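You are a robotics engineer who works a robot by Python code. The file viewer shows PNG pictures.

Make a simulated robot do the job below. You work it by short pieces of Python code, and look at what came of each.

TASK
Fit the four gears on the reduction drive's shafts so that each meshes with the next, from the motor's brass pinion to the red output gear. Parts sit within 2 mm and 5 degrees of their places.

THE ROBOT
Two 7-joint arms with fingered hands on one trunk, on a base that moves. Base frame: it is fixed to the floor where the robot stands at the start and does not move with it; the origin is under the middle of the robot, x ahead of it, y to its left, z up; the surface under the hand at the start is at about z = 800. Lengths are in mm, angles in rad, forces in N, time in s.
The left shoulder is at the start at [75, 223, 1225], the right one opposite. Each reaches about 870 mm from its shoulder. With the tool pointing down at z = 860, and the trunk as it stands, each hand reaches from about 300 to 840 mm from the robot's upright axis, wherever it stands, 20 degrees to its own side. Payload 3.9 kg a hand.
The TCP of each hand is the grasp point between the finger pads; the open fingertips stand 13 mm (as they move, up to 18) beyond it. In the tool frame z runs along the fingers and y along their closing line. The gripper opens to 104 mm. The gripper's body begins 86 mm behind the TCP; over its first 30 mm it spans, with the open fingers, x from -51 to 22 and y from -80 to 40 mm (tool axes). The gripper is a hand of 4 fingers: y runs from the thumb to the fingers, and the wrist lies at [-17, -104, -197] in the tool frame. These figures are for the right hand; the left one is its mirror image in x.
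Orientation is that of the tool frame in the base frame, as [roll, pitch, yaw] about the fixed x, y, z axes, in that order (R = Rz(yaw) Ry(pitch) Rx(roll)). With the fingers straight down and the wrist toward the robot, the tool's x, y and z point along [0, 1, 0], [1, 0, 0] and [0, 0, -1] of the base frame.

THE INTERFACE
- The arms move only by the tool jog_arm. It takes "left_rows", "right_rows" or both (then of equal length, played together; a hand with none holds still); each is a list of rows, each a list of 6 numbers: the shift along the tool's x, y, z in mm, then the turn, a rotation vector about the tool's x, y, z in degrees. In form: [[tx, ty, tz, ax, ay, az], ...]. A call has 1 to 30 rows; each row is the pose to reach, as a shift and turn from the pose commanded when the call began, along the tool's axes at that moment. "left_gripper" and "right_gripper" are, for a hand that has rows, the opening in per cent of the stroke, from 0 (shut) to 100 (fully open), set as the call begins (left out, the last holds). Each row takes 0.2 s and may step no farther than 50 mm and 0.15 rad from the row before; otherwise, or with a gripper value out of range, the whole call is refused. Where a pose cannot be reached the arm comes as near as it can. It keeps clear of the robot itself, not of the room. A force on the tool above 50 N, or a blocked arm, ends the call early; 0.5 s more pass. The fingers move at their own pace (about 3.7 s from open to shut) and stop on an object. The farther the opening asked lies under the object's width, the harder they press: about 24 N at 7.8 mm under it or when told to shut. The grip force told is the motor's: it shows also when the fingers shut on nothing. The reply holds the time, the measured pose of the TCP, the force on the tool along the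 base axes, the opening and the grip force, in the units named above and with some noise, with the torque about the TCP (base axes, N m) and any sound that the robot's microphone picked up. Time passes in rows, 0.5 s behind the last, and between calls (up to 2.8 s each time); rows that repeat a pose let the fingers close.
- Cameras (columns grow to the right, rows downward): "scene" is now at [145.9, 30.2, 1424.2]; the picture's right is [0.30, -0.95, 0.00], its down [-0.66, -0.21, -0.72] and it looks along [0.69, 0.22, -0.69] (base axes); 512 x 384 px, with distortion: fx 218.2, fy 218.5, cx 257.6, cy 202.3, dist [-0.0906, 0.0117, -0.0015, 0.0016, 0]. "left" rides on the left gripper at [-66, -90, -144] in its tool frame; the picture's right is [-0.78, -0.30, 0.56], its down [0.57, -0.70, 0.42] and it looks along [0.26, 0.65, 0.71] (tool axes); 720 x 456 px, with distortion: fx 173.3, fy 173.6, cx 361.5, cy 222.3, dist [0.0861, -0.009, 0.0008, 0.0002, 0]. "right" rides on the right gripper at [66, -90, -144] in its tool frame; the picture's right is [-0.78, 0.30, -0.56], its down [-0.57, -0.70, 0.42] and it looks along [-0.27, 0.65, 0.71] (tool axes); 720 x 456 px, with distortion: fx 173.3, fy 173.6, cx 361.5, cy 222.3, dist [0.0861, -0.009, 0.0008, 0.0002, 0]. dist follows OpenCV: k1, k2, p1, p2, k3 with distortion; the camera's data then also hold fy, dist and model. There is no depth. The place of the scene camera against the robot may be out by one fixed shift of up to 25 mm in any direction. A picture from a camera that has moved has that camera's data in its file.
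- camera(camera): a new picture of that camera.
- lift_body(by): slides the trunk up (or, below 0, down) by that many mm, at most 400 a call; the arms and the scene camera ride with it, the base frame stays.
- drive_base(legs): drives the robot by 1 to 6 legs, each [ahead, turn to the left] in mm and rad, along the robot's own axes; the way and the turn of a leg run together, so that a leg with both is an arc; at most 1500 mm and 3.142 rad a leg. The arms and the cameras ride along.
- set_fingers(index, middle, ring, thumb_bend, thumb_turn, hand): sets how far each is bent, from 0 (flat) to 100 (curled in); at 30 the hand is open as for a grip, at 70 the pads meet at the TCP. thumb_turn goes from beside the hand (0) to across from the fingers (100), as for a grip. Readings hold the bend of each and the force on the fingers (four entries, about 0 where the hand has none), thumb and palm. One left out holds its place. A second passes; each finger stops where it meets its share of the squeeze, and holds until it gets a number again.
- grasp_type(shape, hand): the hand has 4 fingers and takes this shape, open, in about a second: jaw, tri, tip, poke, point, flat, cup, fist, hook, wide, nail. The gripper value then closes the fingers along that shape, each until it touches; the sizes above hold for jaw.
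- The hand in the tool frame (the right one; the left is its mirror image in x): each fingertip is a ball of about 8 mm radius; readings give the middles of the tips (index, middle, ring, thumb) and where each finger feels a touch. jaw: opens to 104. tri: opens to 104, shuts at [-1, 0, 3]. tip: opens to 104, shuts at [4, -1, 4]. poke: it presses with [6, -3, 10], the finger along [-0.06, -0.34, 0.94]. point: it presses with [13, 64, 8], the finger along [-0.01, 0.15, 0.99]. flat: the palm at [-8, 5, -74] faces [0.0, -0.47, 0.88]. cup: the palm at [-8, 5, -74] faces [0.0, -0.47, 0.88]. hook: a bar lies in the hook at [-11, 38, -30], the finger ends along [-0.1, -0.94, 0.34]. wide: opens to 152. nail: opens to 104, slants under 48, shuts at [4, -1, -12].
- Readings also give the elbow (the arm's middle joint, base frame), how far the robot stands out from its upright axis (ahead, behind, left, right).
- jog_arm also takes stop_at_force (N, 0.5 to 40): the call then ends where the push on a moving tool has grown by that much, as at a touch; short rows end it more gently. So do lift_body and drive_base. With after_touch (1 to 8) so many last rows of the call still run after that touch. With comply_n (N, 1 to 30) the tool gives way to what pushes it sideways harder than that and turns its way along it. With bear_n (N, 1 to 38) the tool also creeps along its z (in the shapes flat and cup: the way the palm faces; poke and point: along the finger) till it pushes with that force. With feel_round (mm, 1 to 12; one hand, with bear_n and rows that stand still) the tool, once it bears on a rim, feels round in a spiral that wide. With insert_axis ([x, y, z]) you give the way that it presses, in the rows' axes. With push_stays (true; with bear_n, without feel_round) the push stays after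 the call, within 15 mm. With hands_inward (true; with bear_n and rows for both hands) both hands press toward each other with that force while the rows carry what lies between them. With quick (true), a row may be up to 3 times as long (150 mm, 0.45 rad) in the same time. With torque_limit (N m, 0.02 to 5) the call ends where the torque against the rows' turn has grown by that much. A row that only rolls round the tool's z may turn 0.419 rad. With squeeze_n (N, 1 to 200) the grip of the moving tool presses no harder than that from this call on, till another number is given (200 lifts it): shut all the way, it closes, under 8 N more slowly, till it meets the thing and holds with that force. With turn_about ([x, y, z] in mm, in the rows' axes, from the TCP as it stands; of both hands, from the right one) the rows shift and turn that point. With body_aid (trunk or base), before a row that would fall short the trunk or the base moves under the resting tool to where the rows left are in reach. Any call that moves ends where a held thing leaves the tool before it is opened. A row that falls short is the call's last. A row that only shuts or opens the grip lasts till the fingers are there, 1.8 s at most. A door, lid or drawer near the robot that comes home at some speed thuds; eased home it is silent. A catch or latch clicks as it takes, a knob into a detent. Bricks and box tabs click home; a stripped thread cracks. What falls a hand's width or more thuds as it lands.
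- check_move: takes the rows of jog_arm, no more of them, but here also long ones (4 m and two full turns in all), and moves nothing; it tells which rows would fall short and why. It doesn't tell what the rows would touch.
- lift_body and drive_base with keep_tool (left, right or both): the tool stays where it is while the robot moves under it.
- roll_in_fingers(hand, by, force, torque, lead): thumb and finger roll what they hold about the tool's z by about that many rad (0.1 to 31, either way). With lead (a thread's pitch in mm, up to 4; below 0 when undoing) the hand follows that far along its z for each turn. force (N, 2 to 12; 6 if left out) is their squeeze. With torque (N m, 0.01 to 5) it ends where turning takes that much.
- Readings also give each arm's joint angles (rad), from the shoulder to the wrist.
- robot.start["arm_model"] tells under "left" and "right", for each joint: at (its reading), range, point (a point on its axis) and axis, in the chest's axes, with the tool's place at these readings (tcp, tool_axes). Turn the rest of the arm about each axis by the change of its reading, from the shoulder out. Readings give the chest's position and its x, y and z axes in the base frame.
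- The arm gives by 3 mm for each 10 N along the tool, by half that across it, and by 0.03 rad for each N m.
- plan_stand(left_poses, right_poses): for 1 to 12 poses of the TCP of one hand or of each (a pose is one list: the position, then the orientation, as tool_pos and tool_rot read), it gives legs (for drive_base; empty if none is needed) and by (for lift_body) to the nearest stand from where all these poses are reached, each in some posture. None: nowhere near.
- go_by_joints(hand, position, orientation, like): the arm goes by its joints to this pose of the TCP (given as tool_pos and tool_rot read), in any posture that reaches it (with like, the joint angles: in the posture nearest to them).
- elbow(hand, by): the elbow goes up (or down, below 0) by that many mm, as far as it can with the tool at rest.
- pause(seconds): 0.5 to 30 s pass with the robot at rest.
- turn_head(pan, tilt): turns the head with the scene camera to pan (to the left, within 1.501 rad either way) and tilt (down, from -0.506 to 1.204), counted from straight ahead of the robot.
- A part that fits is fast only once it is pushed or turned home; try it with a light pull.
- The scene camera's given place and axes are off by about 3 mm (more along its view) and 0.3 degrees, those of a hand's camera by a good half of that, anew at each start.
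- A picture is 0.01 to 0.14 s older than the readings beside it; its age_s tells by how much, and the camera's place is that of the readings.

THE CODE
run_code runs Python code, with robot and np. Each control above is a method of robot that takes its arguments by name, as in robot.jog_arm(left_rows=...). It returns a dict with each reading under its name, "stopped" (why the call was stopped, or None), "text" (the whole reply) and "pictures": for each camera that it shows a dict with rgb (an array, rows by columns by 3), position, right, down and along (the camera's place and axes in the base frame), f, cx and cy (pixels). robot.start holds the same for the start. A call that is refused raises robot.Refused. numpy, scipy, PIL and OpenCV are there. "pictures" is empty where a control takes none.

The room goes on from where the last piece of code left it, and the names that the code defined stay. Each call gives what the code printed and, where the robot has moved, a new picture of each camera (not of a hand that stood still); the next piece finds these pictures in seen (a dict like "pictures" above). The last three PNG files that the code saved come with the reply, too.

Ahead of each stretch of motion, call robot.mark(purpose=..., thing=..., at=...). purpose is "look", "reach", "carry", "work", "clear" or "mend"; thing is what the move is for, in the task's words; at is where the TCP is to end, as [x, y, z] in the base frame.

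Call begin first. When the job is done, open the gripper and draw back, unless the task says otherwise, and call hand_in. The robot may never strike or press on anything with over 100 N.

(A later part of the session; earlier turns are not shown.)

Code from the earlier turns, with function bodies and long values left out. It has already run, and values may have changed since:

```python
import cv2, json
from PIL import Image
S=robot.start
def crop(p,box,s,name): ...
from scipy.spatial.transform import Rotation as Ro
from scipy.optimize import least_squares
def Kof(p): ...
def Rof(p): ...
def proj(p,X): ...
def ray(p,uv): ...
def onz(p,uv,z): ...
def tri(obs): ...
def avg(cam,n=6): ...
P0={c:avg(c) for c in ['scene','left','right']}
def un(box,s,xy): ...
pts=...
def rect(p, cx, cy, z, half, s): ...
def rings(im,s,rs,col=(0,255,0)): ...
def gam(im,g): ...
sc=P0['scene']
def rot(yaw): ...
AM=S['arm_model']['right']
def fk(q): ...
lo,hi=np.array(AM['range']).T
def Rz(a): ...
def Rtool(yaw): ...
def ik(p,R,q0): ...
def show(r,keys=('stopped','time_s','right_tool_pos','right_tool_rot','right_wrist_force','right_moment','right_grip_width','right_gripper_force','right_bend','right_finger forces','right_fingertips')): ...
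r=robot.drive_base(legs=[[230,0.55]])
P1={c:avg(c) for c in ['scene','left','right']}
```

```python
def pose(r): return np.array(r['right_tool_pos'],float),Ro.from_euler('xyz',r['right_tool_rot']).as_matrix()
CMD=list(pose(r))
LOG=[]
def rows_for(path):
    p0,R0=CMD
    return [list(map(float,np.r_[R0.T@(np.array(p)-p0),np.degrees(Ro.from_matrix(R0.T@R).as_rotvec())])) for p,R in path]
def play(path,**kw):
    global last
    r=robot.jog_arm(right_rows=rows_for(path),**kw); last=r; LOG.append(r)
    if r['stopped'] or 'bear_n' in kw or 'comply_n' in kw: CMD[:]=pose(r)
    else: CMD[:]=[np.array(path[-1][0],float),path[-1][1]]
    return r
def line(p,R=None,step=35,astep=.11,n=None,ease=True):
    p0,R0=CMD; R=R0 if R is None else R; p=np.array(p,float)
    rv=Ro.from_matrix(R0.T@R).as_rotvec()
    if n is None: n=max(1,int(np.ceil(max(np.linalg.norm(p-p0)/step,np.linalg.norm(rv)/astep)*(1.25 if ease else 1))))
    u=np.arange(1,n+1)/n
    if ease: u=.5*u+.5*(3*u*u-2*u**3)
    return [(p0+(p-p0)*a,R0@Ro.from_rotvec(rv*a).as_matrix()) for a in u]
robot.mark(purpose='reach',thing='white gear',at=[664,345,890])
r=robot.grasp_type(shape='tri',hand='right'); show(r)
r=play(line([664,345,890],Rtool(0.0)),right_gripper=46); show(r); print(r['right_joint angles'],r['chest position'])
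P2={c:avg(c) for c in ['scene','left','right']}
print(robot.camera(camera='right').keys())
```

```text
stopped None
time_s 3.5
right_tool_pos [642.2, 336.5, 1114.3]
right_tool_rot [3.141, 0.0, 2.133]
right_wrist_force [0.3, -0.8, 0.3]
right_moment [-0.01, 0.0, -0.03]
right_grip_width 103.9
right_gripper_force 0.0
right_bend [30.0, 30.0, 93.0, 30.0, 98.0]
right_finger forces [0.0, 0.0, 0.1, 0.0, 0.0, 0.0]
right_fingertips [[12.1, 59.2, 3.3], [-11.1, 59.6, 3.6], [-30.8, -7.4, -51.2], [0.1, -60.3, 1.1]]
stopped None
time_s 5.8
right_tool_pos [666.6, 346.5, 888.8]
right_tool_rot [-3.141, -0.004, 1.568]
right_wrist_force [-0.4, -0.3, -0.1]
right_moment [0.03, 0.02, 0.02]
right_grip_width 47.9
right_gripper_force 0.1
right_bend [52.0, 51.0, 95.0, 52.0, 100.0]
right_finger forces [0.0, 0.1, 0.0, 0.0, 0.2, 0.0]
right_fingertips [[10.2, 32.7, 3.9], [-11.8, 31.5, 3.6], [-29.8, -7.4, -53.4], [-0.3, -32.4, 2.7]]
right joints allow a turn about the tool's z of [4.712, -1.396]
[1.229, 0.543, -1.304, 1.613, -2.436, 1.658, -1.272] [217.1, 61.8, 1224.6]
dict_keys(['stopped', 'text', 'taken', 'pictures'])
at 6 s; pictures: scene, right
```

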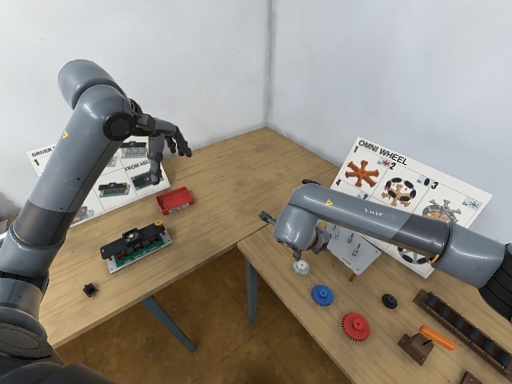

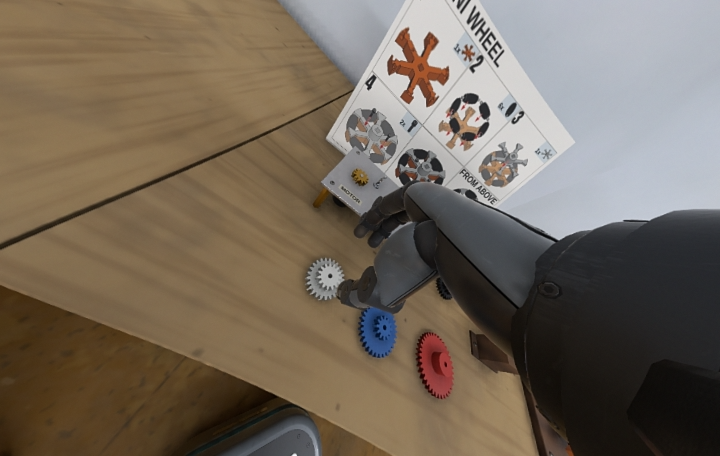

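```python
crop(P2['right'],(295,210,465,410),6,'a.png')
crop(P1['right'],(265,220,395,430),6,'b.png')
crop(P1['left'],(520,50,720,220),6,'c.png')
for i in range(4): print(robot.camera(camera='right')['pictures']['right']['position'])
print({k:v for k,v in P2['right'].items() if k!='rgb'})
print({k:v for k,v in seen['right'].items() if k!='rgb'})
print({k:v for k,v in r['pictures']['right'].items() if k!='rgb'} if r['pictures'] else None)
print(r['text'])
```

```text
[ 576.5  411.3 1032.9]
[ 576.5  411.3 1032.9]
[ 576.5  411.3 1032.9]
[ 576.5  411.3 1032.9]
{'position': array([ 576.5,  411.3, 1032.9]), 'right': array([ 0.29, -0.78,  0.56]), 'down': array([-0.7 , -0.57, -0.43]), 'along': array([ 0.65, -0.27, -0.71]), 'f': 173.3, 'cx': 361.5, 'cy': 222.3, 'fy': 173.6, 'dist': array([ 0.09, -0.01,  0.  ,  0.  ,  0.  ]), 'model': 'radial', 'age_s': 0.094}
{'position': array([ 576.5,  411.3, 1032.9]), 'right': array([ 0.29, -0.78,  0.56]), 'down': array([-0.7 , -0.57, -0.43]), 'along': array([ 0.65, -0.27, -0.71]), 'f': 173.3, 'cx': 361.5, 'cy': 222.3, 'fy': 173.6, 'dist': array([ 0.09, -0.01,  0.  ,  0.  ,  0.  ]), 'model': 'radial', 'age_s': 0.094}
None
time_s: 5.8
left_tool_pos: [450.3, 622.8, 1129.7]
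left_tool_rot: [3.141, 0.001, 2.134]
left_wrist_force: [-0.5, -0.3, 0.4]
left_moment: [-0.01, 0.03, -0.01]
left_grip_width: 103.5
left_gripper_force: 0.0
left_shape: jaw
left_bend: [30.0, 30.0, 30.0, 30.0, 98.0]
left_finger forces: [0.1, 0.0, 0.0, 0.0, 0.0, 0.0]
left_fingertips: [[-12.0, 58.8, 3.4], [11.0, 60.1, 3.5], [35.3, 59.6, 0.1], [0.2, -60.2, 1.5]]
left_joint angles: [0.234, 0.998, 0.246, 2.299, 0.997, -1.761, 0.539]
left_elbow: [99.2, 540.6, 1087.3]
right_tool_pos: [666.6, 346.5, 888.8]
right_tool_rot: [-3.141, -0.004, 1.568]
right_wrist_force: [-0.4, -0.3, -0.1]
right_moment: [0.03, 0.02, 0.02]
right_grip_width: 47.9
right_gripper_force: 0.1
right_shape: tri
right_bend: [52.0, 51.0, 95.0, 52.0, 100.0]
right_finger forces: [0.0, 0.1, 0.0, 0.0, 0.2, 0.0]
right_fingertips: [[10.2, 32.7, 3.9], [-11.8, 31.5, 3.6], [-29.8, -7.4, -53.4], [-0.3, -32.4, 2.7]]
right_joint angles: [1.229, 0.543, -1.304, 1.613, -2.436, 1.658, -1.272]
right_elbow: [676.0, 17.3, 1163.1]
right joints allow a turn about the tool's z of: [4.712, -1.396]
trunk travel left (down, up): [-678.0, 262.0]
robot x, y, heading: [218.3, 62.8, 0.561]
stands out: [588.0, 235.0, 547.0, 345.0]
chest position: [217.1, 61.8, 1224.6]
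chest axes: [[0.8464, 0.5325, -0.0002], [-0.5325, 0.8464, -0.0002], [0.0, 0.0003, 1.0]]
head pan, tilt: [0.305, 0.766]
at 6 s; pictures: a.png, b.png, c.png
```

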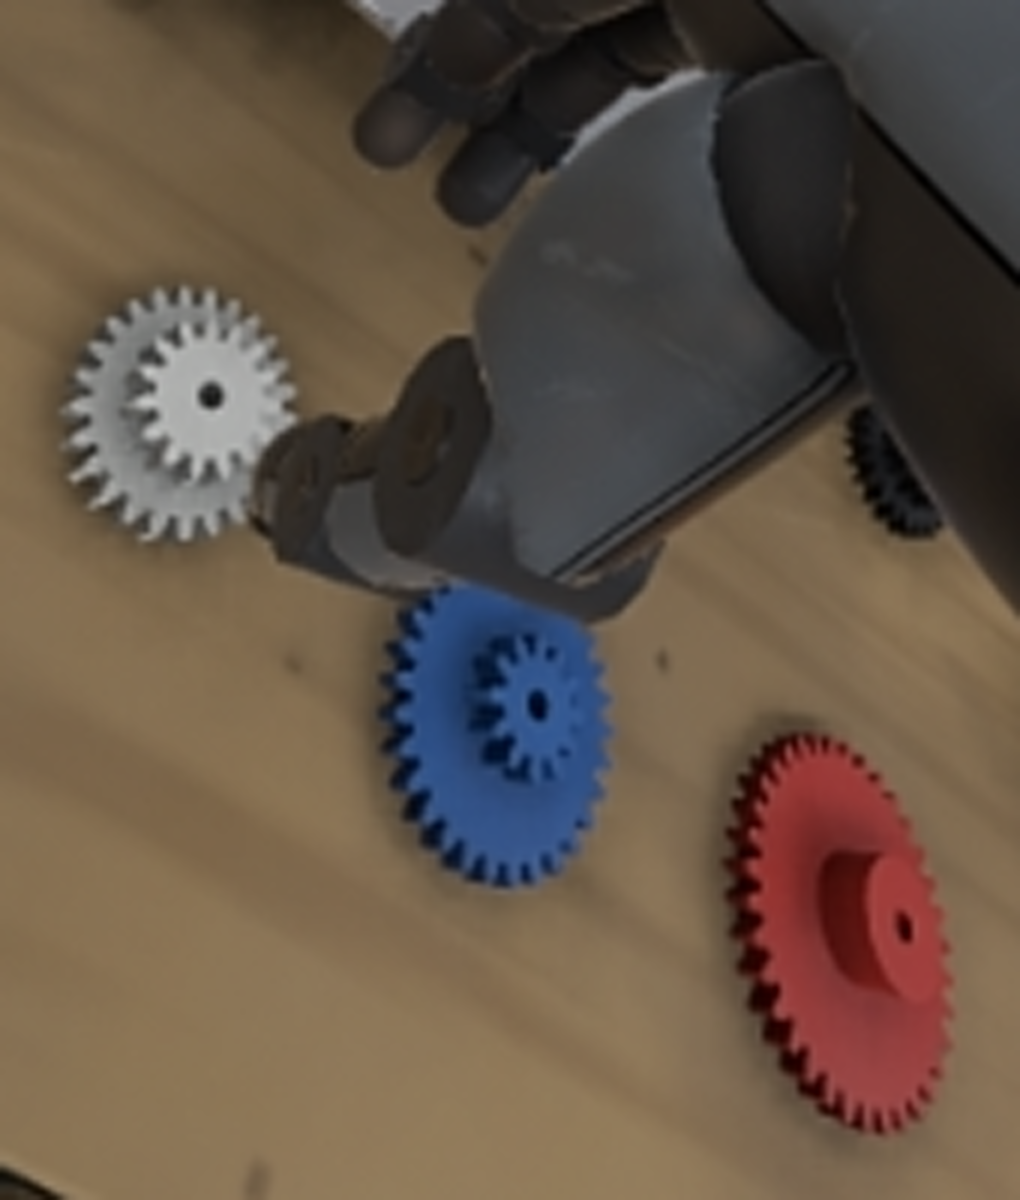

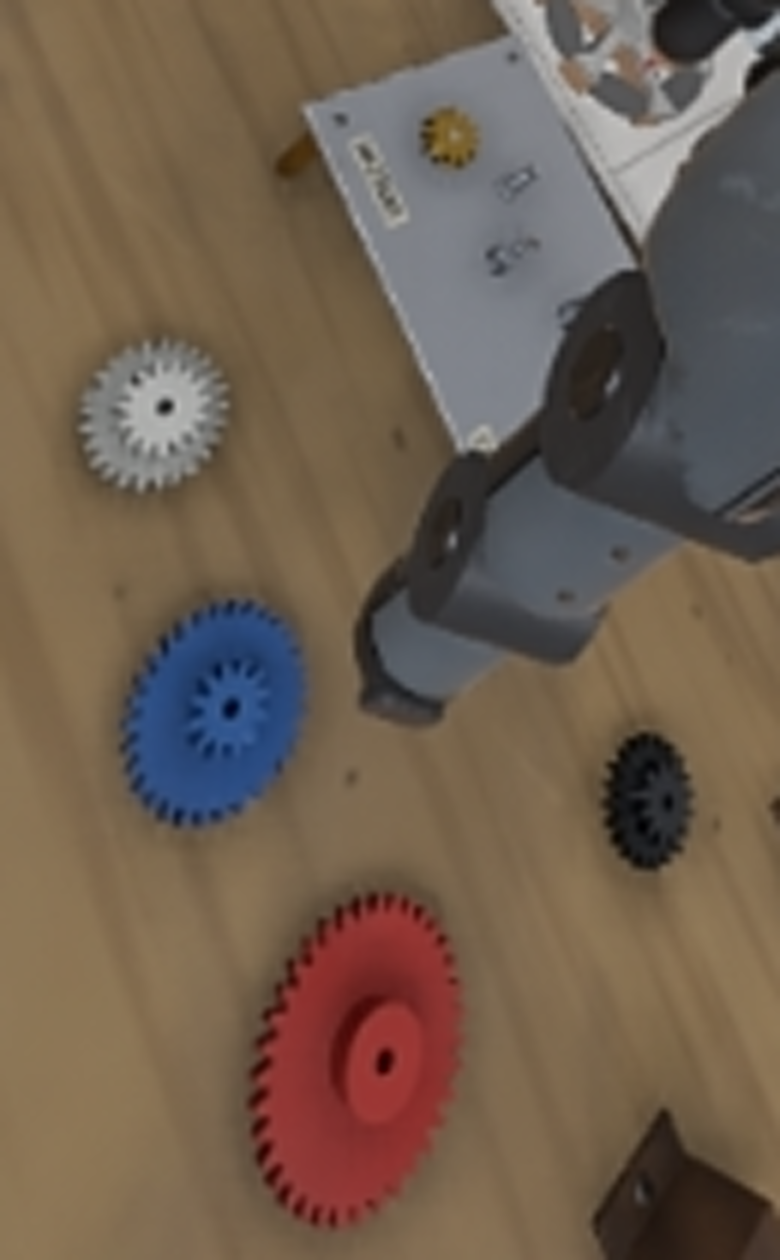

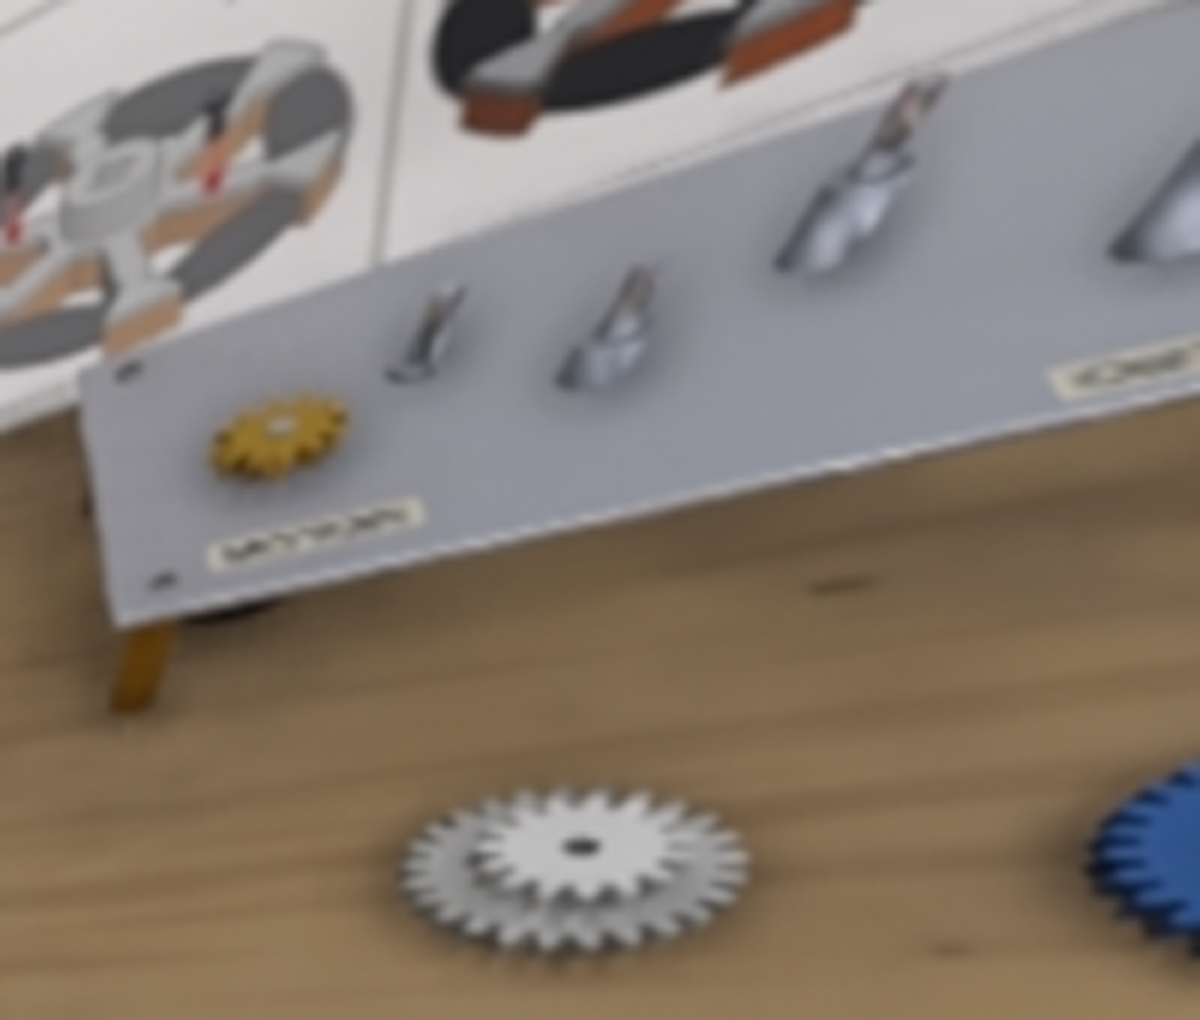

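```python
from scipy import ndimage as ndi
def blob(p,uv,sig=1.2,rad=2.5,sign=-1):
    g=np.asarray(p['rgb']).astype(float).max(2)
    x0,y0=int(round(uv[0]))-12,int(round(uv[1]))-12
    g=np.pad(g,20,mode='edge')[y0+20:y0+45,x0+20:x0+45]
    s=10;u=cv2.resize(g,None,fx=s,fy=s,interpolation=cv2.INTER_CUBIC)
    L=sign*(ndi.gaussian_filter(u,sig*s)-ndi.gaussian_filter(u,sig*s*1.5))
    yy,xx=np.mgrid[:250,:250];X=x0+(xx+.5)/s-.5;Y=y0+(yy+.5)/s-.5
    L[(X-uv[0])**2+(Y-uv[1])**2>rad**2]=-1e9
    i=np.unravel_index(L.argmax(),L.shape);return np.array([X[i],Y[i]])
V={'r0':P0['right'],'l0':P0['left'],'s0':P0['scene'],'r1':P1['right'],'l1':P1['left'],'s1':P1['scene'],'r2':P2['right']}
OBS=[]
def add(v,n,uv,ref=True,w=1,**kw):
    uv=np.array(uv,float)
    if ref: uv=blob(V[v],uv,**kw)
    OBS[:]=[o for o in OBS if o[:2]!=(v,n)]
    OBS.append((v,n,uv,w))
for k in ['white','blue','red','scrFL','scrFR','scrBR','scrBL','black']:
    add('r0',k,un((150,70),6,pts[k][1]),ref=k!='black',sig=.8,rad=1);add('l0',k,un((345,140),6,pts[k][2]),ref=k!='black',sig=.8,rad=1)
add('r0','pin',un((170,80),9,(416,192)),ref=False,w=.5)
for k,xy in {'k1':(559,561),'k2':(636,785),'k3':(269,682),'k4':(147,846)}.items(): add('r0',k,un((150,70),6,xy),w=.7)
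for k,xy in {'k1':(404,415),'k2':(651,409),'k4':(646,701)}.items(): add('l0',k,un((345,140),6,xy),w=.7)
for k,xy in {'white':(165,406),'blue':(231,708),'red':(385,1061),'black':(668,802),'scrFL':(341,120),'scrBL':(513,57),'k1':(399,438),'k2':(351,777),'k3':(120,592)}.items(): add('r1',k,un((265,220),6,xy),sig=.8,rad=1)
add('r1','pin',un((265,220),6,(455,135)),ref=False)
for k,xy in {'white':(581,846),'scrFL':(162,581),'scrBL':(128,373),'k1':(840,585),'k3':(935,948)}.items(): add('l1',k,un((520,50),6,xy),rad=1.5,w=.7)
add('l1','pin',un((520,50),6,(281,425)),ref=False,w=.7)
for k,xy in {'white':(211,396),'blue':(538,706),'red':(904,928),'k2':(662,660),'k3':(293,663),'k4':(258,1178)}.items(): add('r2',k,un((295,210),6,xy),rad=1.5)
def corr(p,m,e=None):
    q=dict(p);R=Rof(p)
    m=np.array(m)+(0 if e is None else np.array(e))
    q['position']=np.array(p['position'])+R.T@m[:3]
    R2=Ro.from_rotvec(m[3:]/1000).as_matrix()@R
    q['right'],q['down'],q['along']=R2;return q
def bundle(verbose=True):
    global M,PT,VC
    names=sorted({o[1] for o in OBS if sum(a[1]==o[1] for a in OBS)>1});views=sorted({o[0] for o in OBS})
    X0=[tri([(V[o[0]],o[2]) for o in OBS if o[1]==n])[0] for n in names]
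    by={v:[o for o in OBS if o[0]==v and o[1] in names] for v in views}
    def unpack(x):
        m={'r':x[:6],'l':x[6:12],'s':x[12:18]};e=x[18:18+6*len(views)].reshape(-1,6);X=x[18+6*len(views):].reshape(-1,3);return m,e,X
    def f(x):
        m,e,X=unpack(x);res=[]
        for i,v in enumerate(views):
            q=corr(V[v],m[v[0]],e[i]);o=by[v]
            res.append(((proj(q,X[[names.index(a[1]) for a in o]])-np.array([a[2] for a in o]))*np.array([a[3] for a in o])[:,None]/.15).ravel())
        sg=np.array([1.5,1.5,2.5,3,3,3])
        res+= [m['r']/sg,m['l']/sg,m['s']/np.array([12,12,12,6,6,6]),(e/np.array([.25,.25,.25,.5,.5,.5])).ravel()]
        return np.concatenate(res)
    s=least_squares(f,np.r_[np.zeros(18+6*len(views)),np.ravel(X0)],loss='soft_l1',f_scale=2)
    M,e,X=unpack(s.x);PT=dict(zip(names,X));VC={v:corr(V[v],M[v[0]],e[i]) for i,v in enumerate(views)}
    sd=np.sqrt(np.diag(np.linalg.inv(s.jac.T@s.jac)));ms,es,Xs=unpack(sd)
    print('mount',M['r'],ms['r'],M['l'])
    if verbose:
        for n,a in zip(names,Xs): print(n,PT[n],a,{o[0]:float(np.round(np.linalg.norm(proj(VC[o[0]],PT[n])[0]-o[2]),2)) for o in OBS if o[1]==n})
bundle()
crop(P2['right'],(310,135,410,225),10,'a.png')
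```

```text
mount [ 0.07  0.68 -0.04 -2.24 -0.49 -2.48] [1.08 0.89 1.34 1.91 1.43 1.19] [-0.03  1.06 -2.85  1.49 -2.29  0.57]
black [771.16 102.57 818.57] [1.12 1.12 1.91] {'r0': 0.25, 'l0': 0.1, 'r1': 0.45}
blue [641.85 244.26 818.69] [0.8  0.88 1.62] {'r0': 0.06, 'l0': 0.14, 'r1': 0.1, 'r2': 0.09}
k1 [747.03 280.84 800.4 ] [1.   1.   1.79] {'r0': 0.07, 'l0': 0.17, 'r1': 0.14, 'l1': 0.08}
k2 [672.72 192.55 800.34] [0.85 0.96 1.66] {'r0': 0.06, 'l0': 0.13, 'r1': 0.06, 'r2': 0.05}
k3 [629.87 296.6  801.18] [0.8  0.86 1.68] {'r0': 0.05, 'r1': 0.04, 'l1': 0.18, 'r2': 0.14}
k4 [560.2  272.31 800.72] [0.75 0.81 1.63] {'r0': 0.21, 'l0': 0.11, 'r2': 0.05}
pin [797.68 382.39 876.43] [1.13 1.02 1.85] {'r0': 0.03, 'r1': 0.08, 'l1': 0.11}
red [640.67 130.16 822.18] [0.84 0.92 1.62] {'r0': 0.06, 'l0': 0.07, 'r1': 0.09, 'r2': 0.05}
scrBL [858.03 405.05 864.79] [1.24 1.11 1.9 ] {'r0': 0.12, 'l0': 0.22, 'r1': 0.19, 'l1': 0.22}
scrBR [846.08 209.68 864.67] [1.67 1.15 2.16] {'r0': 0.12, 'l0': 0.13}
scrFL [758.05 411.09 864.78] [1.03 0.97 1.81] {'r0': 0.08, 'l0': 0.07, 'r1': 0.12, 'l1': 0.04}
scrFR [746.05 216.01 864.04] [1.23 1.03 1.98] {'r0': 0.09, 'l0': 0.1}
white [662.75 344.25 819.5 ] [0.85 0.86 1.7 ] {'r0': 0.09, 'l0': 0.21, 'r1': 0.27, 'l1': 0.15, 'r2': 0.11}
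at 6 s; pictures: a.png
```

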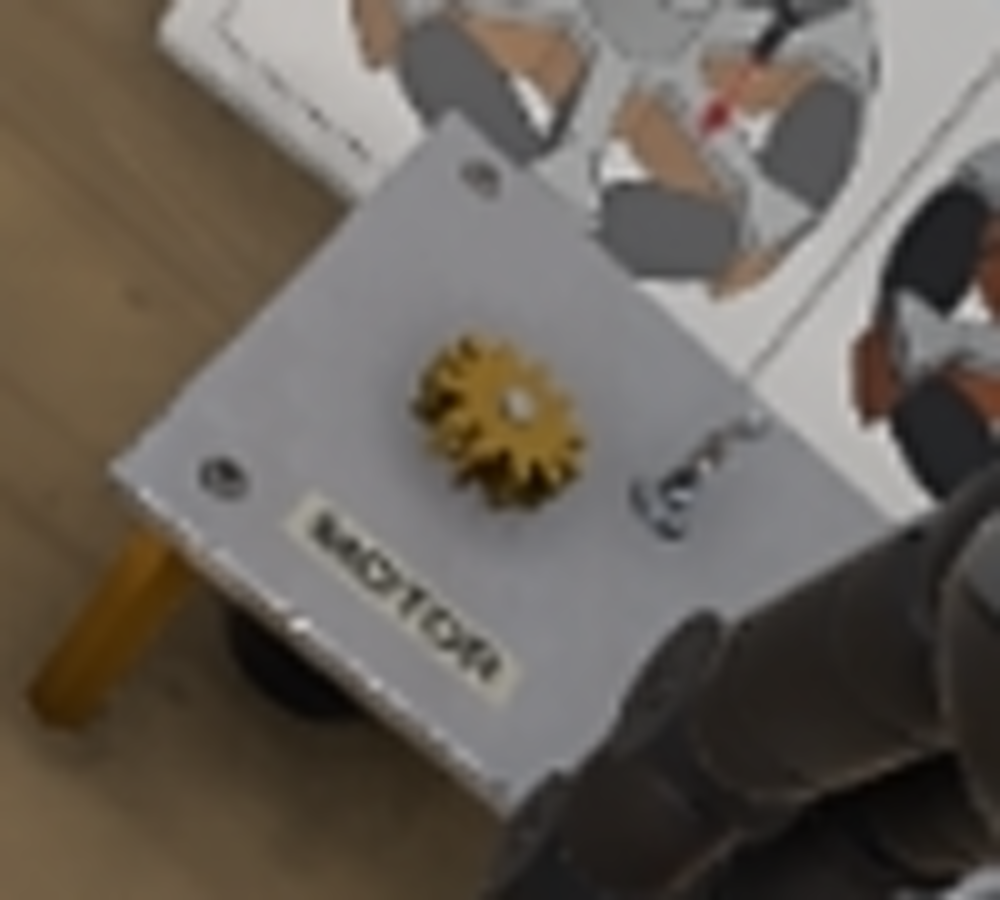

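```python
for k,xy in {'scrFL':(224,479),'scrBL':(481,177),'pin':(518,402)}.items(): add('r2',k,un((310,135),10,xy),ref=False)
bundle()
def samp(p,X,ch=None):
    uv=proj(p,X);im=np.asarray(p['rgb']).astype(float)
    return np.stack([ndi.map_coordinates(im[...,c],[uv[:,1],uv[:,0]],order=1,mode='nearest') for c in range(3)],1)
row=[];row2=[]
for k,v,R,rr in [('white','r2',26,16),('blue','r2',32,14),('red','r2',38,13),('black','r1',20,12)]:
    c=PT[k]
    a=rect(VC[v],c[0],c[1],808.5,42,5);b=rect(VC[v],c[0],c[1],c[2],42,5)
    if k=='black': a=gam(a,.5);b=gam(b,.5)
    row.append(rings(a,5,[R]));row2.append(rings(b,5,[rr,3]))
Image.fromarray(np.vstack([np.hstack(row),np.hstack(row2)])).save('a.png')
```

```text
mount [-0.01  0.13  0.13 -0.18 -1.58 -2.35] [1.07 0.88 1.3  1.76 1.38 1.18] [ 0.21  0.79 -2.19  1.77 -3.37  0.49]
black [771.28 101.67 817.99] [1.12 1.08 1.87] {'r0': 0.26, 'l0': 0.15, 'r1': 0.58}
blue [642.18 243.54 818.03] [0.81 0.85 1.58] {'r0': 0.05, 'l0': 0.11, 'r1': 0.09, 'r2': 0.06}
k1 [747.8  280.1  799.02] [0.98 0.96 1.68] {'r0': 0.03, 'l0': 0.2, 'r1': 0.1, 'l1': 0.08}
k2 [672.98 191.74 799.87] [0.86 0.92 1.63] {'r0': 0.12, 'l0': 0.11, 'r1': 0.09, 'r2': 0.1}
k3 [630.32 296.01 800.11] [0.8  0.83 1.62] {'r0': 0.07, 'r1': 0.07, 'l1': 0.24, 'r2': 0.17}
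k4 [560.24 271.71 799.96] [0.76 0.79 1.58] {'r0': 0.06, 'l0': 0.15, 'r2': 0.01}
pin [798.83 381.98 874.97] [1.06 0.98 1.68] {'r0': 0.06, 'r1': 0.07, 'l1': 0.1, 'r2': 0.08}
red [640.69 129.45 822.07] [0.84 0.89 1.58] {'r0': 0.04, 'l0': 0.06, 'r1': 0.08, 'r2': 0.04}
scrBL [859.29 404.49 863.05] [1.13 1.05 1.71] {'r0': 0.09, 'l0': 0.22, 'r1': 0.22, 'l1': 0.2, 'r2': 0.07}
scrBR [846.81 208.81 863.45] [1.64 1.11 2.06] {'r0': 0.12, 'l0': 0.13}
scrFL [758.82 410.53 863.17] [0.97 0.93 1.67] {'r0': 0.07, 'l0': 0.09, 'r1': 0.27, 'l1': 0.11, 'r2': 0.27}
scrFR [746.49 215.23 863.13] [1.21 0.99 1.91] {'r0': 0.09, 'l0': 0.1}
white [663.47 343.76 818.24] [0.83 0.84 1.62] {'r0': 0.07, 'l0': 0.14, 'r1': 0.24, 'l1': 0.24, 'r2': 0.03}
at 6 s; pictures: a.png
```

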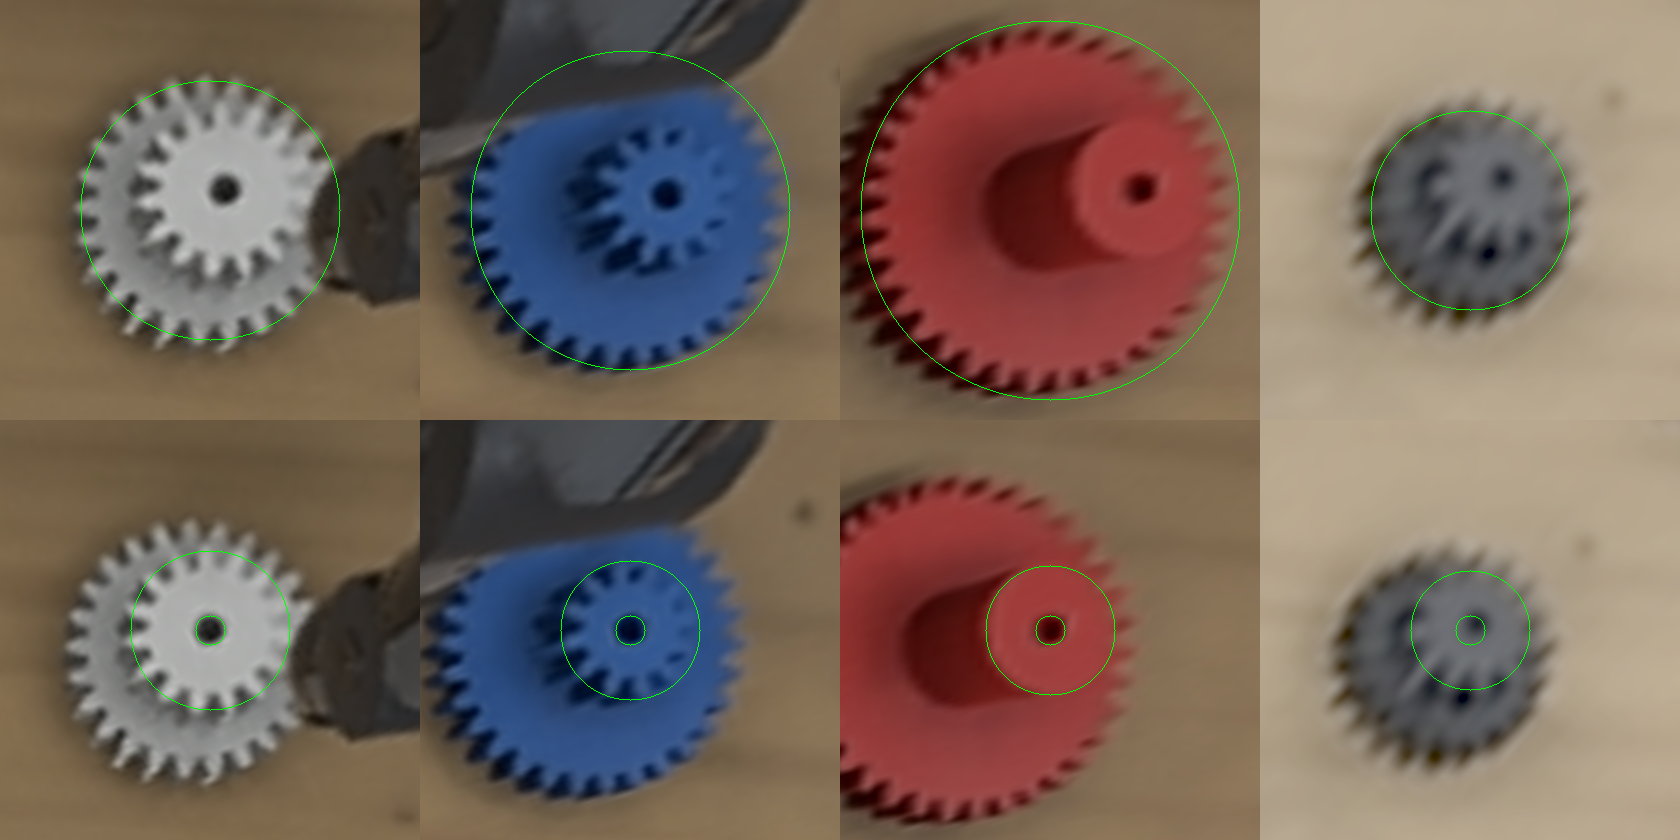

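```python
def teeth(p,c,z,r0,r1,Ns,mask=None,top=3):
    a=np.radians(np.arange(0,360,.5));sig=0
    for rr in np.linspace(r0,r1,5):
        sig=sig+samp(p,np.c_[c[0]+rr*np.cos(a),c[1]+rr*np.sin(a),np.full(len(a),z)]).mean(1)/5
    sig=sig-ndi.gaussian_filter1d(sig,360/np.mean(Ns),mode='wrap')
    w=np.ones(len(a)) if mask is None else (((np.degrees(a)-mask[0])%360)<((mask[1]-mask[0])%360))*1.
    F={N:(w*sig*np.exp(1j*N*a)).sum()/w.sum() for N in Ns}
    return [(N,round(abs(F[N]),1),round(np.degrees(np.angle(F[N]))/N,2)) for N in sorted(Ns,key=lambda N:-abs(F[N]))[:top]]
print('white',teeth(VC['r2'],PT['white'],808,23.5,26,range(20,30)),teeth(VC['r2'],PT['white'],818,12.5,15,range(10,18)))
print('blue',teeth(VC['r2'],PT['blue'],808,28,31,range(25,35)),teeth(VC['r2'],PT['blue'],818,10.5,13,range(8,16)))
print('red',teeth(VC['r2'],PT['red'],808,33,36,range(30,40)))
print('black',teeth(VC['r1'],PT['black'],808,17,20.5,range(14,24)),teeth(VC['r1'],PT['black'],818,8.5,11,range(7,14)))
print('pin',teeth(VC['r2'],PT['pin'],873,10.5,13,range(8,16)))
def sync(): CMD[:]=pose(last)
sync()
robot.mark(purpose='reach',thing='white gear',at=[662.5,344.8,820])
r=play(line([662.5,344.8,828],Rtool(0),step=22))
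show(r)
sync()
r=play(line([662.5,344.8,819.8],Rtool(0),step=5),stop_at_force=4)
show(r)
V['r3']=avg('right')
crop(V['r3'],(310,200,410,300),10,'a.png')
```

```text
white [(25, np.float64(15.2), np.float64(2.32)), (26, np.float64(4.0), np.float64(5.71)), (24, np.float64(3.8), np.float64(-3.0))] [(15, np.float64(15.2), np.float64(2.27)), (14, np.float64(5.1), np.float64(-7.29)), (16, np.float64(3.5), np.float64(8.46))]
blue [(29, np.float64(5.5), np.float64(1.13)), (30, np.float64(4.9), np.float64(5.57)), (31, np.float64(3.6), np.float64(-2.07))] [(12, np.float64(8.8), np.float64(11.28)), (11, np.float64(4.7), np.float64(1.98)), (13, np.float64(2.0), np.float64(-9.59))]
red [(35, np.float64(6.3), np.float64(0.29)), (34, np.float64(5.0), np.float64(-2.8)), (36, np.float64(3.8), np.float64(3.47))]
black [(19, np.float64(1.5), np.float64(-5.89)), (20, np.float64(1.0), np.float64(-8.09)), (18, np.float64(0.6), np.float64(3.3))] [(11, np.float64(1.9), np.float64(-5.57)), (10, np.float64(1.5), np.float64(17.26)), (9, np.float64(1.0), np.float64(4.21))]
pin [(11, np.float64(6.9), np.float64(13.1)), (12, np.float64(3.3), np.float64(-2.74)), (10, np.float64(1.5), np.float64(-4.15))]
stopped None
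time_s 6.9
right_tool_pos [659.4, 344.0, 829.8]
right_tool_rot [3.139, 0.003, 1.577]
right_wrist_force [-0.6, -0.5, -0.5]
right_moment [-0.01, -0.02, 0.02]
right_grip_width 47.9
right_gripper_force 0.1
right_bend [52.0, 51.0, 95.0, 52.0, 100.0]
right_finger forces [0.0, 0.0, 0.0, 0.1, 0.0, 0.0]
right_fingertips [[10.2, 32.7, 3.9], [-11.8, 31.5, 3.6], [-29.8, -7.4, -53.4], [-0.3, -32.4, 2.7]]
right joints allow a turn about the tool's z of [5.061, -1.396]
stopped None
time_s 8.0
right_tool_pos [664.2, 344.2, 818.5]
right_tool_rot [3.137, 0.004, 1.57]
right_wrist_force [0.3, 0.2, 0.0]
right_moment [0.02, 0.02, -0.01]
right_grip_width 47.9
right_gripper_force 0.0
right_bend [52.0, 51.0, 95.0, 52.0, 100.0]
right_finger forces [0.0, 0.1, 0.0, 0.1, 0.0, 0.1]
right_fingertips [[10.2, 32.7, 3.9], [-11.8, 31.5, 3.6], [-29.8, -7.4, -53.4], [-0.3, -32.4, 2.7]]
right joints allow a turn about the tool's z of [2.094, -1.396]
at 8 s; pictures: scene, right, a.png
```

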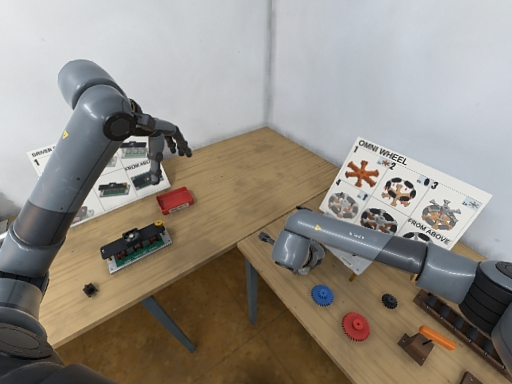

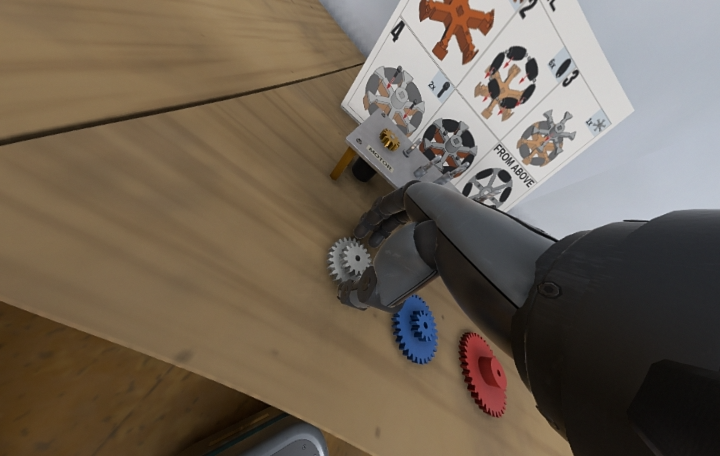

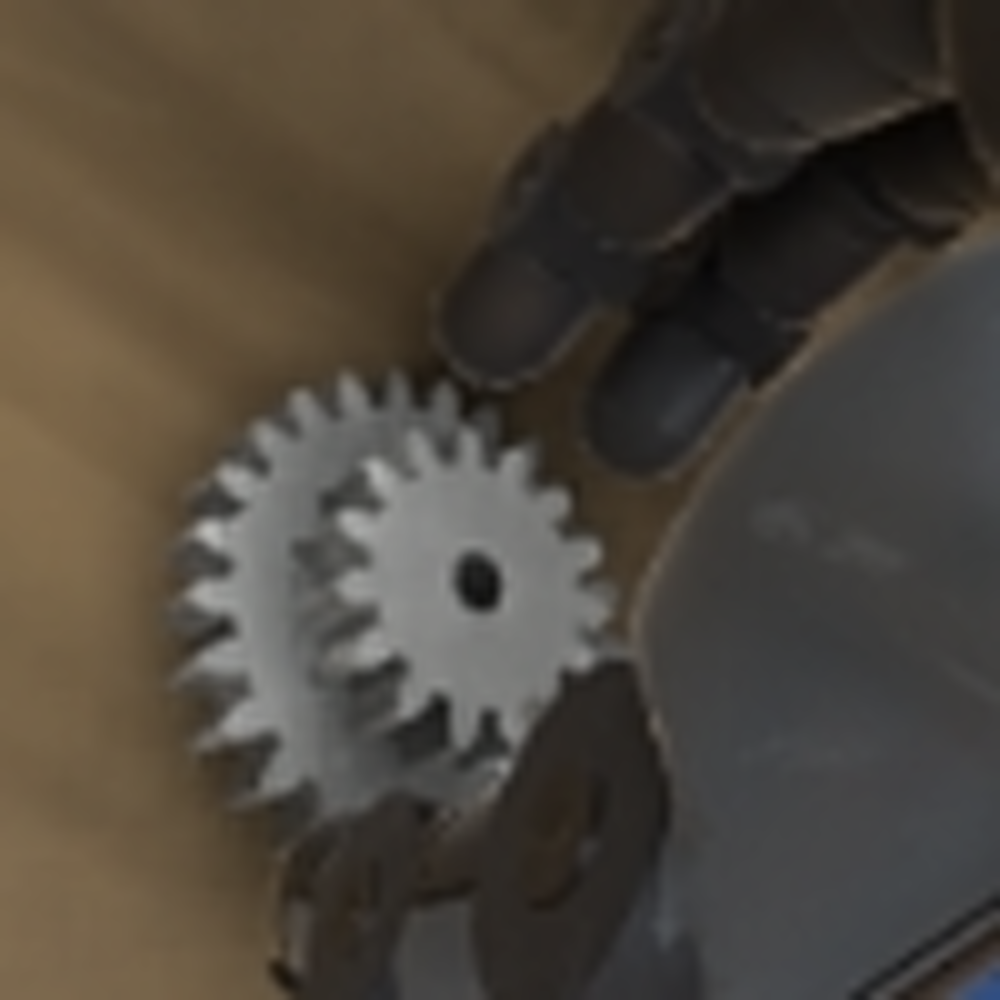

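```python
def autoadd(v,names,**kw):
    q=corr(V[v],M[v[0]])
    for n in names:
        uv=proj(q,PT[n])[0]; add(v,n,uv,sign=(1 if n=='pin' else -1),**kw); print(n,uv,OBS[-1][2]-uv)
autoadd('r3',['white','blue','red','k3','k4','scrFL'],sig=1.5)
bundle()
def drawpts(p,box,s,curves,name,g=1):
    x0,y0,x1,y1=box
    c=gam(cv2.resize(np.asarray(p['rgb'])[y0:y1,x0:x1],None,fx=s,fy=s,interpolation=cv2.INTER_CUBIC),g)
    for X,col in curves:
        uv=(proj(p,X)-[x0,y0]+.5)*s-.5
        for u in uv: cv2.circle(c,(int(round(u[0])),int(round(u[1]))),1,col,-1)
    if name: Image.fromarray(c).save(name)
    return c
def circ(c,r,n=40,ax=(0,0,1)):
    ax=np.array(ax,float);ax/=np.linalg.norm(ax);u=np.cross(ax,[1,.01,0]);u/=np.linalg.norm(u);w=np.cross(ax,u)
    a=np.linspace(0,2*np.pi,n,endpoint=False);return np.array(c)+r*(np.outer(np.cos(a),u)+np.outer(np.sin(a),w))
def tips(r):
    p,R=pose(r);return p+np.array(r['right_fingertips'])@R.T
T=tips(last);print(T)
q=VC['r3'];w=PT['white']
_=drawpts(q,(310,200,410,300),10,[(circ(t,8,ax=t-q['position']),(255,0,0)) for t in T[[0,1,3]]]+[(circ(w,17),(0,255,0)),(circ(w-[0,0,10],27),(0,255,0)),(circ(w-[0,0,18],27),(0,255,255)),(circ(w,3,12),(0,255,0))],'a.png')
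crop(q,(330,100,470,200),9,'b.png')
```

```text
white [357.35 256.82] [-0.    1.13]
blue [424.53 323.27] [0.72 1.98]
red [497.36 370.77] [1.09 2.08]
k3 [374.17 313.36] [0.48 1.69]
k4 [376.7  429.16] [0.45 2.39]
scrFL [358.46 139.82] [-0.01  0.13]
mount [-0.19 -0.2   0.45  0.71  0.07 -2.06] [1.06 0.84 1.25 1.68 1.17 1.14] [ 0.01  0.85 -2.    2.97 -3.81  0.13]
black [770.34 102.39 818.04] [1.05 1.08 1.83] {'r0': 0.27, 'l0': 0.14, 'r1': 0.59}
blue [641.28 243.99 818.37] [0.74 0.85 1.51] {'r0': 0.06, 'l0': 0.13, 'r1': 0.04, 'r2': 0.27, 'r3': 0.25}
k1 [746.8  280.55 799.25] [0.89 0.97 1.62] {'r0': 0.03, 'l0': 0.2, 'r1': 0.1, 'l1': 0.1}
k2 [672.23 192.28 799.98] [0.79 0.92 1.58] {'r0': 0.13, 'l0': 0.1, 'r1': 0.1, 'r2': 0.13}
k3 [629.48 296.4  800.64] [0.73 0.84 1.55] {'r0': 0.1, 'r1': 0.08, 'l1': 0.33, 'r2': 0.12, 'r3': 0.14}
k4 [559.85 272.11 800.25] [0.7  0.79 1.52] {'r0': 0.22, 'l0': 0.16, 'r2': 0.26, 'r3': 0.21}
pin [797.88 382.29 874.92] [0.96 1.   1.62] {'r0': 0.05, 'r1': 0.07, 'l1': 0.1, 'r2': 0.06}
red [639.91 130.08 822.23] [0.78 0.89 1.52] {'r0': 0.02, 'l0': 0.08, 'r1': 0.09, 'r2': 0.21, 'r3': 0.17}
scrBL [858.19 404.78 862.95] [1.01 1.06 1.65] {'r0': 0.1, 'l0': 0.23, 'r1': 0.23, 'l1': 0.16, 'r2': 0.1}
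scrBR [845.81 209.37 863.33] [1.57 1.12 2.  ] {'r0': 0.11, 'l0': 0.12}
scrFL [758.03 410.93 863.24] [0.87 0.94 1.57] {'r0': 0.01, 'l0': 0.1, 'r1': 0.19, 'l1': 0.08, 'r2': 0.41, 'r3': 0.16}
scrFR [745.68 215.76 863.11] [1.15 0.99 1.86] {'r0': 0.09, 'l0': 0.1}
white [662.7  344.12 818.37] [0.75 0.85 1.55] {'r0': 0.05, 'l0': 0.14, 'r1': 0.22, 'l1': 0.3, 'r2': 0.06, 'r3': 0.08}
[[696.93 354.36 814.71]
 [695.71 332.36 815.09]
 [656.53 314.62 871.98]
 [631.81 343.91 815.65]]
at 8 s; pictures: a.png, b.png
```

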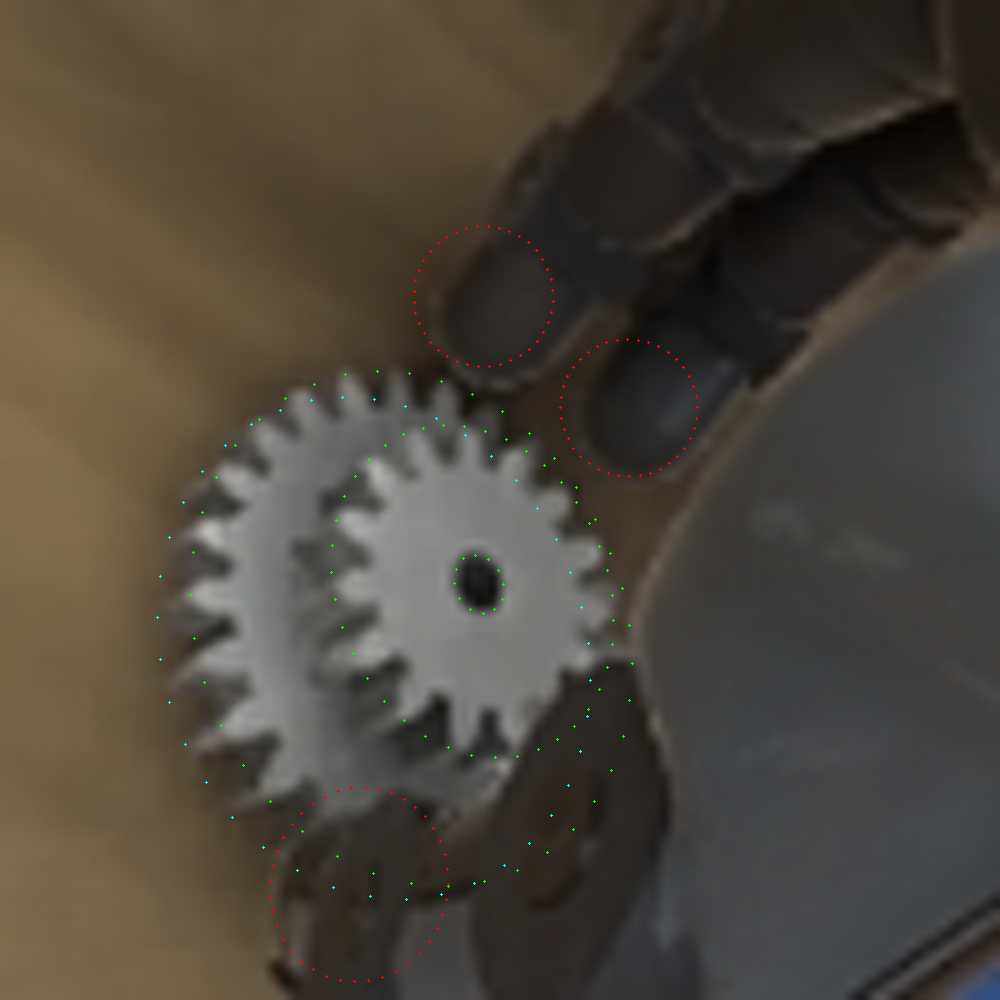

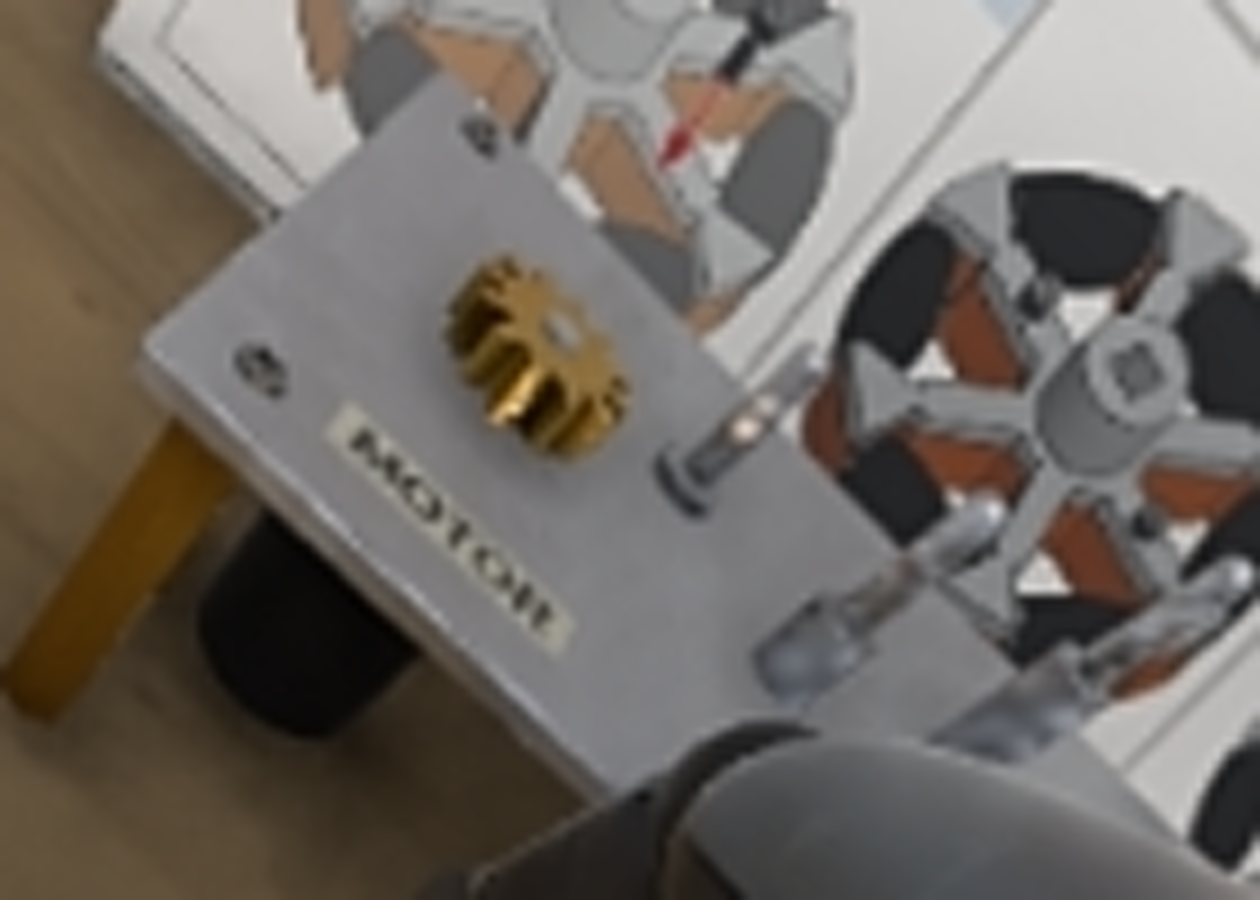

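```python
CMD[:]=[np.array([663,344.1,819.2]),Rtool(0)]
p=np.array([661.5,344.6,820.8])
r=play([(p,Rtool(0))]*2,right_gripper=0,squeeze_n=10)
show(r)
V['r4']=avg('right')
crop(V['r4'],(310,200,410,300),10,'a.png')
```

```text
stopped None
time_s 8.8
right_tool_pos [662.9, 345.3, 821.3]
right_tool_rot [3.137, 0.004, 1.57]
right_wrist_force [0.2, -0.6, 0.3]
right_moment [0.01, -0.01, 0.01]
right_grip_width 31.5
right_gripper_force 0.1
right_bend [59.0, 58.0, 95.0, 57.0, 100.0]
right_finger forces [0.2, 0.0, 0.1, 0.1, 0.3, 0.0]
right_fingertips [[9.1, 23.2, 3.7], [-10.5, 22.2, 4.8], [-29.8, -7.4, -53.4], [-0.2, -25.0, 3.1]]
right joints allow a turn about the tool's z of [2.094, -1.396]
at 9 s; pictures: scene, right, a.png
```

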